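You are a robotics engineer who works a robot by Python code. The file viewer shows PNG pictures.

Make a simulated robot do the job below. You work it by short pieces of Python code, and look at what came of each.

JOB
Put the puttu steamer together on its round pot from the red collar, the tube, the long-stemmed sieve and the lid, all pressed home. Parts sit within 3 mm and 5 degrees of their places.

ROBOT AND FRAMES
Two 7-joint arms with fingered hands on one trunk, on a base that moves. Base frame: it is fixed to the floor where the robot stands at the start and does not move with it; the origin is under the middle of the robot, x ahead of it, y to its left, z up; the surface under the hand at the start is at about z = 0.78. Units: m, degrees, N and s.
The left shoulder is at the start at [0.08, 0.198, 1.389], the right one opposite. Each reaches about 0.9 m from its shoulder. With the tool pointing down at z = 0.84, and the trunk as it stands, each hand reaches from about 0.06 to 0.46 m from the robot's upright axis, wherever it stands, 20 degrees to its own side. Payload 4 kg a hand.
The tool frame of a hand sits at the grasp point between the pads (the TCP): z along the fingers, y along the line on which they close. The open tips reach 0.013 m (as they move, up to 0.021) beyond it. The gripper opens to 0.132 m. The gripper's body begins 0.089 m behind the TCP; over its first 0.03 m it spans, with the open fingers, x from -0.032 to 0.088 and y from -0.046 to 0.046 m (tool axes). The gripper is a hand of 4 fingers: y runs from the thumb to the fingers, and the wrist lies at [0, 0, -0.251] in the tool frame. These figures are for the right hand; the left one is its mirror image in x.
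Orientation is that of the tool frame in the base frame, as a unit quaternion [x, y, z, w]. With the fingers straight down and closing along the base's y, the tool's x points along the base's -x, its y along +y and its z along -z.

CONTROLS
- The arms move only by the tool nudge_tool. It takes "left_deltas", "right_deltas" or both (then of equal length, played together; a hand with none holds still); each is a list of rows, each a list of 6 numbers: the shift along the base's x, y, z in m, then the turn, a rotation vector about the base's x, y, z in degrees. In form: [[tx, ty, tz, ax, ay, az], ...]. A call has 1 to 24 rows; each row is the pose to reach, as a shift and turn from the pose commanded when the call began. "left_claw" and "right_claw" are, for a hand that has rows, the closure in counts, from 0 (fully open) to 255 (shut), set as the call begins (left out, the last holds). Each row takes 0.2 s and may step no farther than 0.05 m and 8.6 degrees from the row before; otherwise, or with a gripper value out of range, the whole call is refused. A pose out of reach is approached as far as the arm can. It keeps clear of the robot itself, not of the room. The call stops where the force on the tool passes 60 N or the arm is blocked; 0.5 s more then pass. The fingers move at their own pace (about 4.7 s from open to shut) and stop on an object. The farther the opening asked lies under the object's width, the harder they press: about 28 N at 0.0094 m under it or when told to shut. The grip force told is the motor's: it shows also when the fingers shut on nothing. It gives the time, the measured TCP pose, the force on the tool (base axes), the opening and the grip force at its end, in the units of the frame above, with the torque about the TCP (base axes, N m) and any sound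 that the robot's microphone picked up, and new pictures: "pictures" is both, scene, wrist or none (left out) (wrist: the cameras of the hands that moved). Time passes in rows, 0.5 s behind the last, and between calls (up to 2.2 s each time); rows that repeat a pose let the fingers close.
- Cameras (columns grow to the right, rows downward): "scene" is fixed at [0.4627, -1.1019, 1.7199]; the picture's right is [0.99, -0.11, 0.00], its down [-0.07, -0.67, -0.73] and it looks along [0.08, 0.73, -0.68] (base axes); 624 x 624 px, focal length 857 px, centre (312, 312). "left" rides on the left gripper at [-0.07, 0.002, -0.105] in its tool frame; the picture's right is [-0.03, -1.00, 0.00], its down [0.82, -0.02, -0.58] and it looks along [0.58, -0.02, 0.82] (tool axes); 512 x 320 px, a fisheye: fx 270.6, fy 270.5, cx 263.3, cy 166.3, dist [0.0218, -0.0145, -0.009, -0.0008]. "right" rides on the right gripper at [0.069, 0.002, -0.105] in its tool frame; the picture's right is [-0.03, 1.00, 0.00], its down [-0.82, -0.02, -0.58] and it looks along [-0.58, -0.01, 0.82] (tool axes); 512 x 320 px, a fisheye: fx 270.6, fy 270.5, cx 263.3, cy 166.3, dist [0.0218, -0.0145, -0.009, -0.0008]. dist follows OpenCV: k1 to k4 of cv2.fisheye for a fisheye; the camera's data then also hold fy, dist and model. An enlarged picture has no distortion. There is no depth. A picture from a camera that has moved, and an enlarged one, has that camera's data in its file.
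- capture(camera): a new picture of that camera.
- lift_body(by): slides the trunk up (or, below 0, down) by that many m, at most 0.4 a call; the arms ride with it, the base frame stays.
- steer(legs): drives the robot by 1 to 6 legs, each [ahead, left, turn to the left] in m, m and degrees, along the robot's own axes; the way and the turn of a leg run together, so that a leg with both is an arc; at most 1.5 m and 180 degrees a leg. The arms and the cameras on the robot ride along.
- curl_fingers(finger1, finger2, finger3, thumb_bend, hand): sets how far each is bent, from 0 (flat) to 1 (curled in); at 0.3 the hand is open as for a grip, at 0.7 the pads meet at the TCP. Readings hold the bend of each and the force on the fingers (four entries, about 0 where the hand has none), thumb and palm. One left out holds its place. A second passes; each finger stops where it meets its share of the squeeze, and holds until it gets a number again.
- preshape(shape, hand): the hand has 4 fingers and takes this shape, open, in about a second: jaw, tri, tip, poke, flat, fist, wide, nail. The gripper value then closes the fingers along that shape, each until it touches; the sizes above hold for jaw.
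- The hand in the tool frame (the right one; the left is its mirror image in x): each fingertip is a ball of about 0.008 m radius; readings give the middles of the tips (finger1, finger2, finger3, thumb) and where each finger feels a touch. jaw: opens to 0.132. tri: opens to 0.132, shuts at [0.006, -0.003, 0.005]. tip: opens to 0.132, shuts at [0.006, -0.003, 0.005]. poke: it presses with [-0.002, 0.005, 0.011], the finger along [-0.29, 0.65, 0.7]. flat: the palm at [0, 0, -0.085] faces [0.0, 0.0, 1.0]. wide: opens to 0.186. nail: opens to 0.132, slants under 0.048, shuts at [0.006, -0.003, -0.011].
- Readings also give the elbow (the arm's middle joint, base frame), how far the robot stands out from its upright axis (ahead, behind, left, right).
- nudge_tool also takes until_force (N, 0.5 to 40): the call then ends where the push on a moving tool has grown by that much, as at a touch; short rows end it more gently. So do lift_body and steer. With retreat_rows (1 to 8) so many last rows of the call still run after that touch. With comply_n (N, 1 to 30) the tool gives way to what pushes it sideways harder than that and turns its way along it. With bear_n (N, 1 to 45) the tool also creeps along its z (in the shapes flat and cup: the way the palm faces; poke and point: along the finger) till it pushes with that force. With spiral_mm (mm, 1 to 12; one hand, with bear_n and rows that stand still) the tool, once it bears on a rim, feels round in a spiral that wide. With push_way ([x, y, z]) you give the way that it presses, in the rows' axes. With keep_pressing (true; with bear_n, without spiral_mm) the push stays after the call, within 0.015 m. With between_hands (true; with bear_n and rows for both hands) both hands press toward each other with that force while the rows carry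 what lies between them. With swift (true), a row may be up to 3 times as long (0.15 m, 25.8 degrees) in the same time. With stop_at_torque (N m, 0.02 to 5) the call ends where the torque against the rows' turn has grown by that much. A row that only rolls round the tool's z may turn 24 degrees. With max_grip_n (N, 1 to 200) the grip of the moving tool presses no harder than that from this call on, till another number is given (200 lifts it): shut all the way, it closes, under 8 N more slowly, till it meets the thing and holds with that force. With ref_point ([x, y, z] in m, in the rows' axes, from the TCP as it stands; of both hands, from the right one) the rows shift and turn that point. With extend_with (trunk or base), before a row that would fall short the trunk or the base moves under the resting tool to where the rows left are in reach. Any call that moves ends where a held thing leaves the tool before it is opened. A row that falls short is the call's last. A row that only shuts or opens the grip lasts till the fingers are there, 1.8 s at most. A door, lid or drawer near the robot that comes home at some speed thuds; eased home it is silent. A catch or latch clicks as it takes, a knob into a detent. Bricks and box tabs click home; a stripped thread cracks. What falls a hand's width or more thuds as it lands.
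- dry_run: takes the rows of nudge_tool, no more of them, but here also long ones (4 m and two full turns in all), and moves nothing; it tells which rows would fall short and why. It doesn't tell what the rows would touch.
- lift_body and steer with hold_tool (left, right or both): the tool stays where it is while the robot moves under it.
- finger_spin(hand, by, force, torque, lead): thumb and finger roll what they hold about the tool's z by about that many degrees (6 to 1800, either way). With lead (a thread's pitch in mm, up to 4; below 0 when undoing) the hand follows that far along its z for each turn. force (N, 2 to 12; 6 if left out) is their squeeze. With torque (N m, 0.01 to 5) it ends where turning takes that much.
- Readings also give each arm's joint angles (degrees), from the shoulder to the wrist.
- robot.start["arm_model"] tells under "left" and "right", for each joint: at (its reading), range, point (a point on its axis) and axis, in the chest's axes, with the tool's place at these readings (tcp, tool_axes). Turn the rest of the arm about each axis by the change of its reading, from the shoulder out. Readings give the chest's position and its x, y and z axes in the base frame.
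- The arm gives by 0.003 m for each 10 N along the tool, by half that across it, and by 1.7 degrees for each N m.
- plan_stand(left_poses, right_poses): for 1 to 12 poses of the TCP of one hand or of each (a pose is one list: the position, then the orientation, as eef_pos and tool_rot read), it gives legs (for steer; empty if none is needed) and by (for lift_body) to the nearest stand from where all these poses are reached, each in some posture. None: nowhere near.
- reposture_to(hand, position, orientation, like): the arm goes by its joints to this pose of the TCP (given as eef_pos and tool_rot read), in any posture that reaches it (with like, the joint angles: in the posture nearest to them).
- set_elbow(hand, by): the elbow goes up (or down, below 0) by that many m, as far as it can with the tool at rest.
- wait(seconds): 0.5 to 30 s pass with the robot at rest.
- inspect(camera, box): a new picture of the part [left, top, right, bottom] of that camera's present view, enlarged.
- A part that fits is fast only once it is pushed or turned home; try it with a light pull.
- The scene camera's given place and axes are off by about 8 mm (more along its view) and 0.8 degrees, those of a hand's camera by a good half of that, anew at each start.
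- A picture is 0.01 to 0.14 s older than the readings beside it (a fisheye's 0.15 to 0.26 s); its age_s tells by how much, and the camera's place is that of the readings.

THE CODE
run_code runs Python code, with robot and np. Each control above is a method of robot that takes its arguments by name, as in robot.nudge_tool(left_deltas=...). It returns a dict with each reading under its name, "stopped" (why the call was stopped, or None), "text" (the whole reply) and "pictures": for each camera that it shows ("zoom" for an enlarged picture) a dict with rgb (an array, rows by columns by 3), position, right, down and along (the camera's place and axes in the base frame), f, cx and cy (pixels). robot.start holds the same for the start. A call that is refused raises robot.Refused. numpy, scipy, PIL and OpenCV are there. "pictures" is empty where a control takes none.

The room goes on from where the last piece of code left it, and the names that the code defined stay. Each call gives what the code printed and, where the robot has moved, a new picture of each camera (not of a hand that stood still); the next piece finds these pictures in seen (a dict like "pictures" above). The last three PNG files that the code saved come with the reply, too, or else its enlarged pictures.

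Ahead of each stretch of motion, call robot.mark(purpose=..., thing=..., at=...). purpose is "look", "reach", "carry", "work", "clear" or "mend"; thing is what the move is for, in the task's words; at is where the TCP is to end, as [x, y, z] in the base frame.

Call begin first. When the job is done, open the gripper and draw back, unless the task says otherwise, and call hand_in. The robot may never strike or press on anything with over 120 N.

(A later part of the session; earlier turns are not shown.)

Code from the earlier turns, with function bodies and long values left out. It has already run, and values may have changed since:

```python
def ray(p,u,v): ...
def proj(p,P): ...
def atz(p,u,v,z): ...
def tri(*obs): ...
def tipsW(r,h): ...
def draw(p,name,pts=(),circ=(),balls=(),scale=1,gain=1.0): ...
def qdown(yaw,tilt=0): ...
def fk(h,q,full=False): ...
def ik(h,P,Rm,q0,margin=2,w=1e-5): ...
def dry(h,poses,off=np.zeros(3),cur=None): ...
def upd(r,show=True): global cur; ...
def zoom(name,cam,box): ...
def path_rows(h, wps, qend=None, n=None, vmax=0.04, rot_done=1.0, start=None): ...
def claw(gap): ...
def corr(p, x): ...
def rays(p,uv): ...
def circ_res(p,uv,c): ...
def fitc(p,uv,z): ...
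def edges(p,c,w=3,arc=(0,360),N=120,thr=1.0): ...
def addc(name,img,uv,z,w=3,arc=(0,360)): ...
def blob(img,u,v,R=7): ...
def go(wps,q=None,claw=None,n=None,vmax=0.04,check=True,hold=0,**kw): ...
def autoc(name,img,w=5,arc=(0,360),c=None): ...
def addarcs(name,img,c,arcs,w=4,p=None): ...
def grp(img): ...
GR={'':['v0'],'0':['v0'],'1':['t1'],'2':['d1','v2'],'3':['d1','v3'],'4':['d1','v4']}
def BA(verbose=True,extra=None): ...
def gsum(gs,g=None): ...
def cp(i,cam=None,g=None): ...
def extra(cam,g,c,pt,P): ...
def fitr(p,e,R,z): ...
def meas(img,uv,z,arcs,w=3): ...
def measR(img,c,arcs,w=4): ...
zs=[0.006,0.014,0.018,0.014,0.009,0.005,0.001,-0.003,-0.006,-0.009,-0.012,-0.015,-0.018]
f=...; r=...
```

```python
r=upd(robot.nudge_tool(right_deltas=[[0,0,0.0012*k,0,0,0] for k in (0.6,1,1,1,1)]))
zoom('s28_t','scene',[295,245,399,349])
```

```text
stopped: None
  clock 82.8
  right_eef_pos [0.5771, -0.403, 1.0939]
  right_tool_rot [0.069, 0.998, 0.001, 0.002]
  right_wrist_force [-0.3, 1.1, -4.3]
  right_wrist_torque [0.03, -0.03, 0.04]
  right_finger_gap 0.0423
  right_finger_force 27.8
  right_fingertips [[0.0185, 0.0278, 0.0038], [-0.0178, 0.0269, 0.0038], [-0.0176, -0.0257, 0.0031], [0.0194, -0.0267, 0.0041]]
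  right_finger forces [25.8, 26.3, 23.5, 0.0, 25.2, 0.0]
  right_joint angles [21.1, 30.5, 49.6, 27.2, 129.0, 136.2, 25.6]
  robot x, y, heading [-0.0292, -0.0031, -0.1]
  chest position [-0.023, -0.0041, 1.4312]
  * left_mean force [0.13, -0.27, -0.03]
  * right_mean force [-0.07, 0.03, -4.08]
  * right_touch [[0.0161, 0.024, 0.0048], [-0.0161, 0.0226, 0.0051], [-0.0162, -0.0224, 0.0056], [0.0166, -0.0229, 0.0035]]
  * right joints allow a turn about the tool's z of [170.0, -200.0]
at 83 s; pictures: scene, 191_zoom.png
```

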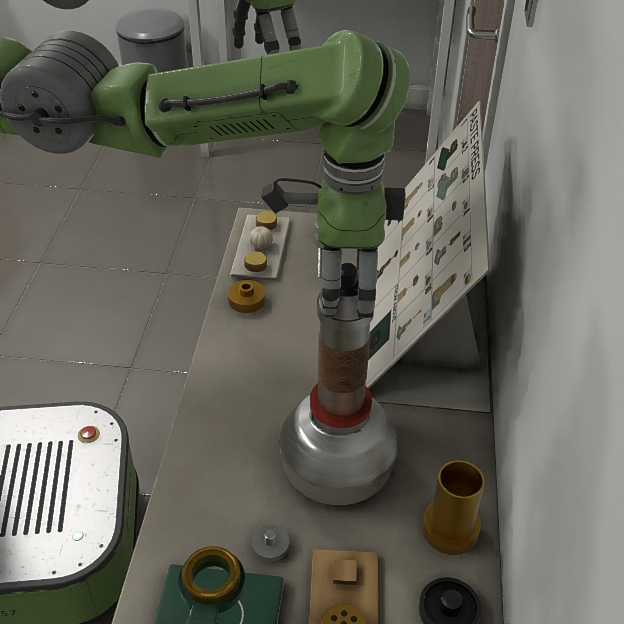

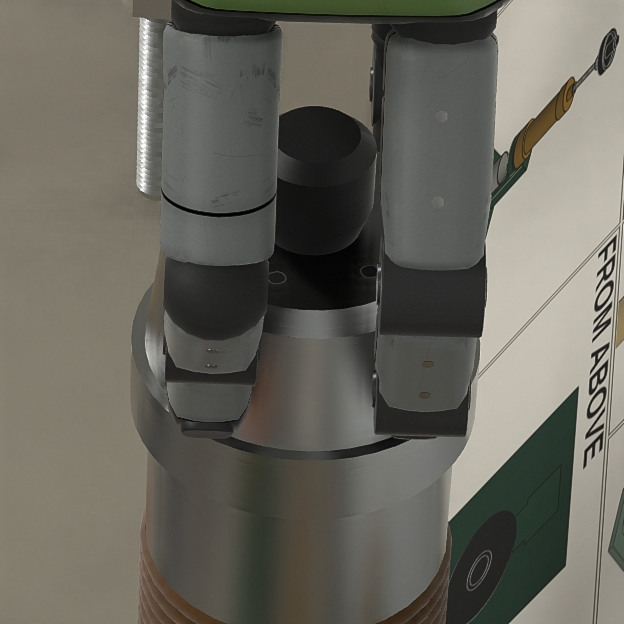

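```python
robot.mark(purpose='clear',thing='lid',at=[0.47,-0.39,1.13])
r=upd(robot.nudge_tool(right_deltas=[[0,0,-0.0025,0,0,0]]*3,right_claw=claw(0.095)))
if r['right_finger_gap']>0.06 and 'heard' not in r:
    r=go([[0.565,-0.4012,1.122],[0.53,-0.397,1.135],[0.47,-0.39,1.13]],n=6)
    GR['29']=['d2']
    zoom('s29_t','scene',[295,245,399,349]);zoom('s29_c','scene',[290,345,394,449]);zoom('s29_a','scene',[210,250,470,510])
    A=np.array([0.5762,-0.4021,0]);dz=1.077-0.012-0.783
    draw(cp('s29_t'),'a.png',circ=[(A+[0,0,z+dz],R) for z,R in [(0.783,0.032),(0.7978,0.032),(0.823,0.027),(0.827,0.024)]],gain=1.6)
    draw(cp('s29_c'),'b.png',circ=[([0.5763,-0.4019,0.9175],0.0387),([0.5763,-0.4019,0.9175],0.0289)],gain=1.5)
    draw(cp('s29_a'),'c.png',gain=1.3)
```

```text
stopped: None
  clock 83.9
  right_eef_pos [0.5782, -0.4032, 1.0936]
  right_tool_rot [0.069, 0.998, 0.0, 0.001]
  right_wrist_force [-0.8, -0.6, 0.3]
  right_wrist_torque [0.0, -0.03, 0.01]
  right_finger_gap 0.0684
  right_finger_force 0.0
  right_fingertips [[0.0175, 0.042, 0.0048], [-0.0179, 0.0416, 0.0047], [-0.0172, -0.0422, 0.0042], [0.0181, -0.0433, 0.0048]]
  right_finger forces [0.0, 0.0, 0.1, 0.1, 0.0, 0.1]
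  right_joint angles [21.1, 30.9, 48.9, 27.2, 129.2, 135.8, 25.9]
  robot x, y, heading [-0.0292, -0.0031, -0.1]
  chest position [-0.0236, -0.0037, 1.4312]
  * left_mean force [-0.07, 0.2, -0.01]
  * right_mean force [-0.08, 0.03, 0.58]
  * right joints allow a turn about the tool's z of [160.0, -200.0]
stopped: None
  clock 86.1
  right_eef_pos [0.4696, -0.3891, 1.1317]
  right_tool_rot [0.07, 0.998, 0.0, 0.0]
  right_wrist_force [-0.2, -0.5, 0.5]
  right_wrist_torque [-0.02, 0.0, 0.01]
  right_finger_gap 0.0928
  right_finger_force 0.0
  right_fingertips [[0.0178, 0.0556, 0.0055], [-0.0181, 0.055, 0.0049], [-0.0171, -0.0561, 0.0047], [0.0184, -0.0547, 0.0046]]
  right_finger forces [0.1, 0.1, 0.0, 0.0, 0.1, 0.2]
  right_joint angles [24.3, -2.0, 88.0, 29.1, 115.2, 153.6, 8.8]
  robot x, y, heading [-0.0292, -0.0031, -0.1]
  chest position [-0.0234, -0.0026, 1.4304]
  * right joints allow a turn about the tool's z of [170.0, -190.0]
at 86 s; pictures: scene, right, a.png, b.png, c.png
```

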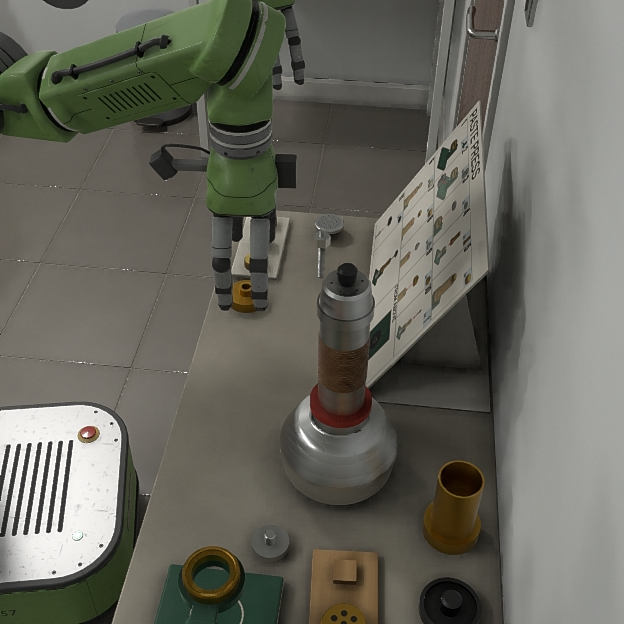

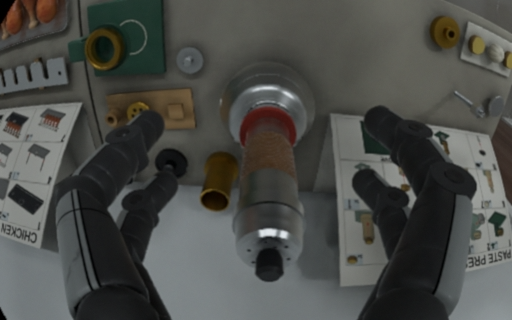

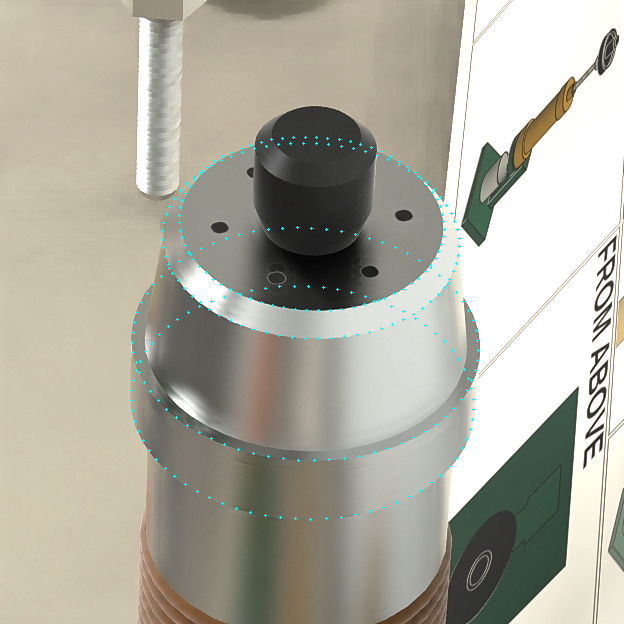

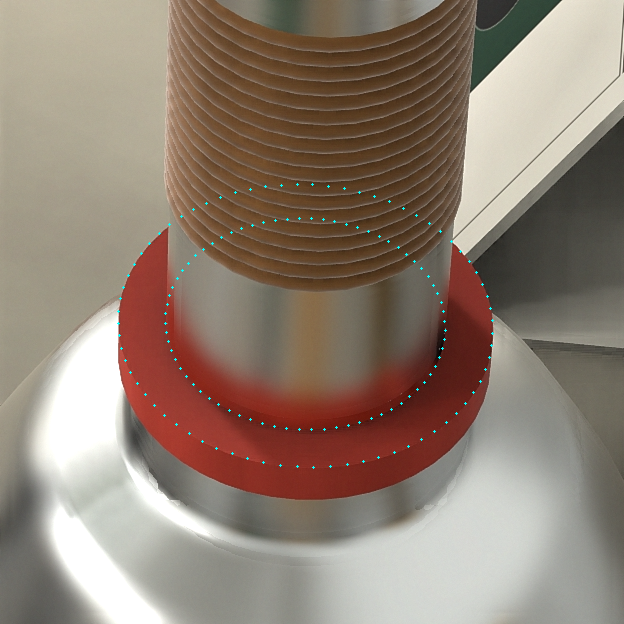

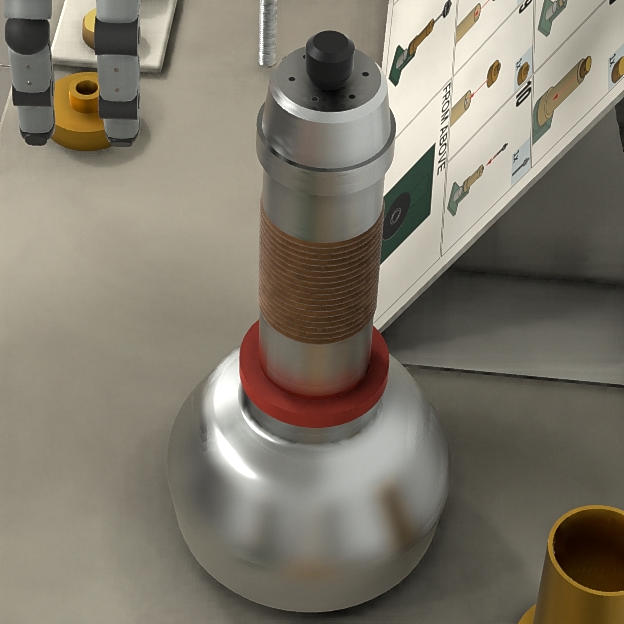

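Request:
hand_in()

```text
Handed in.
```

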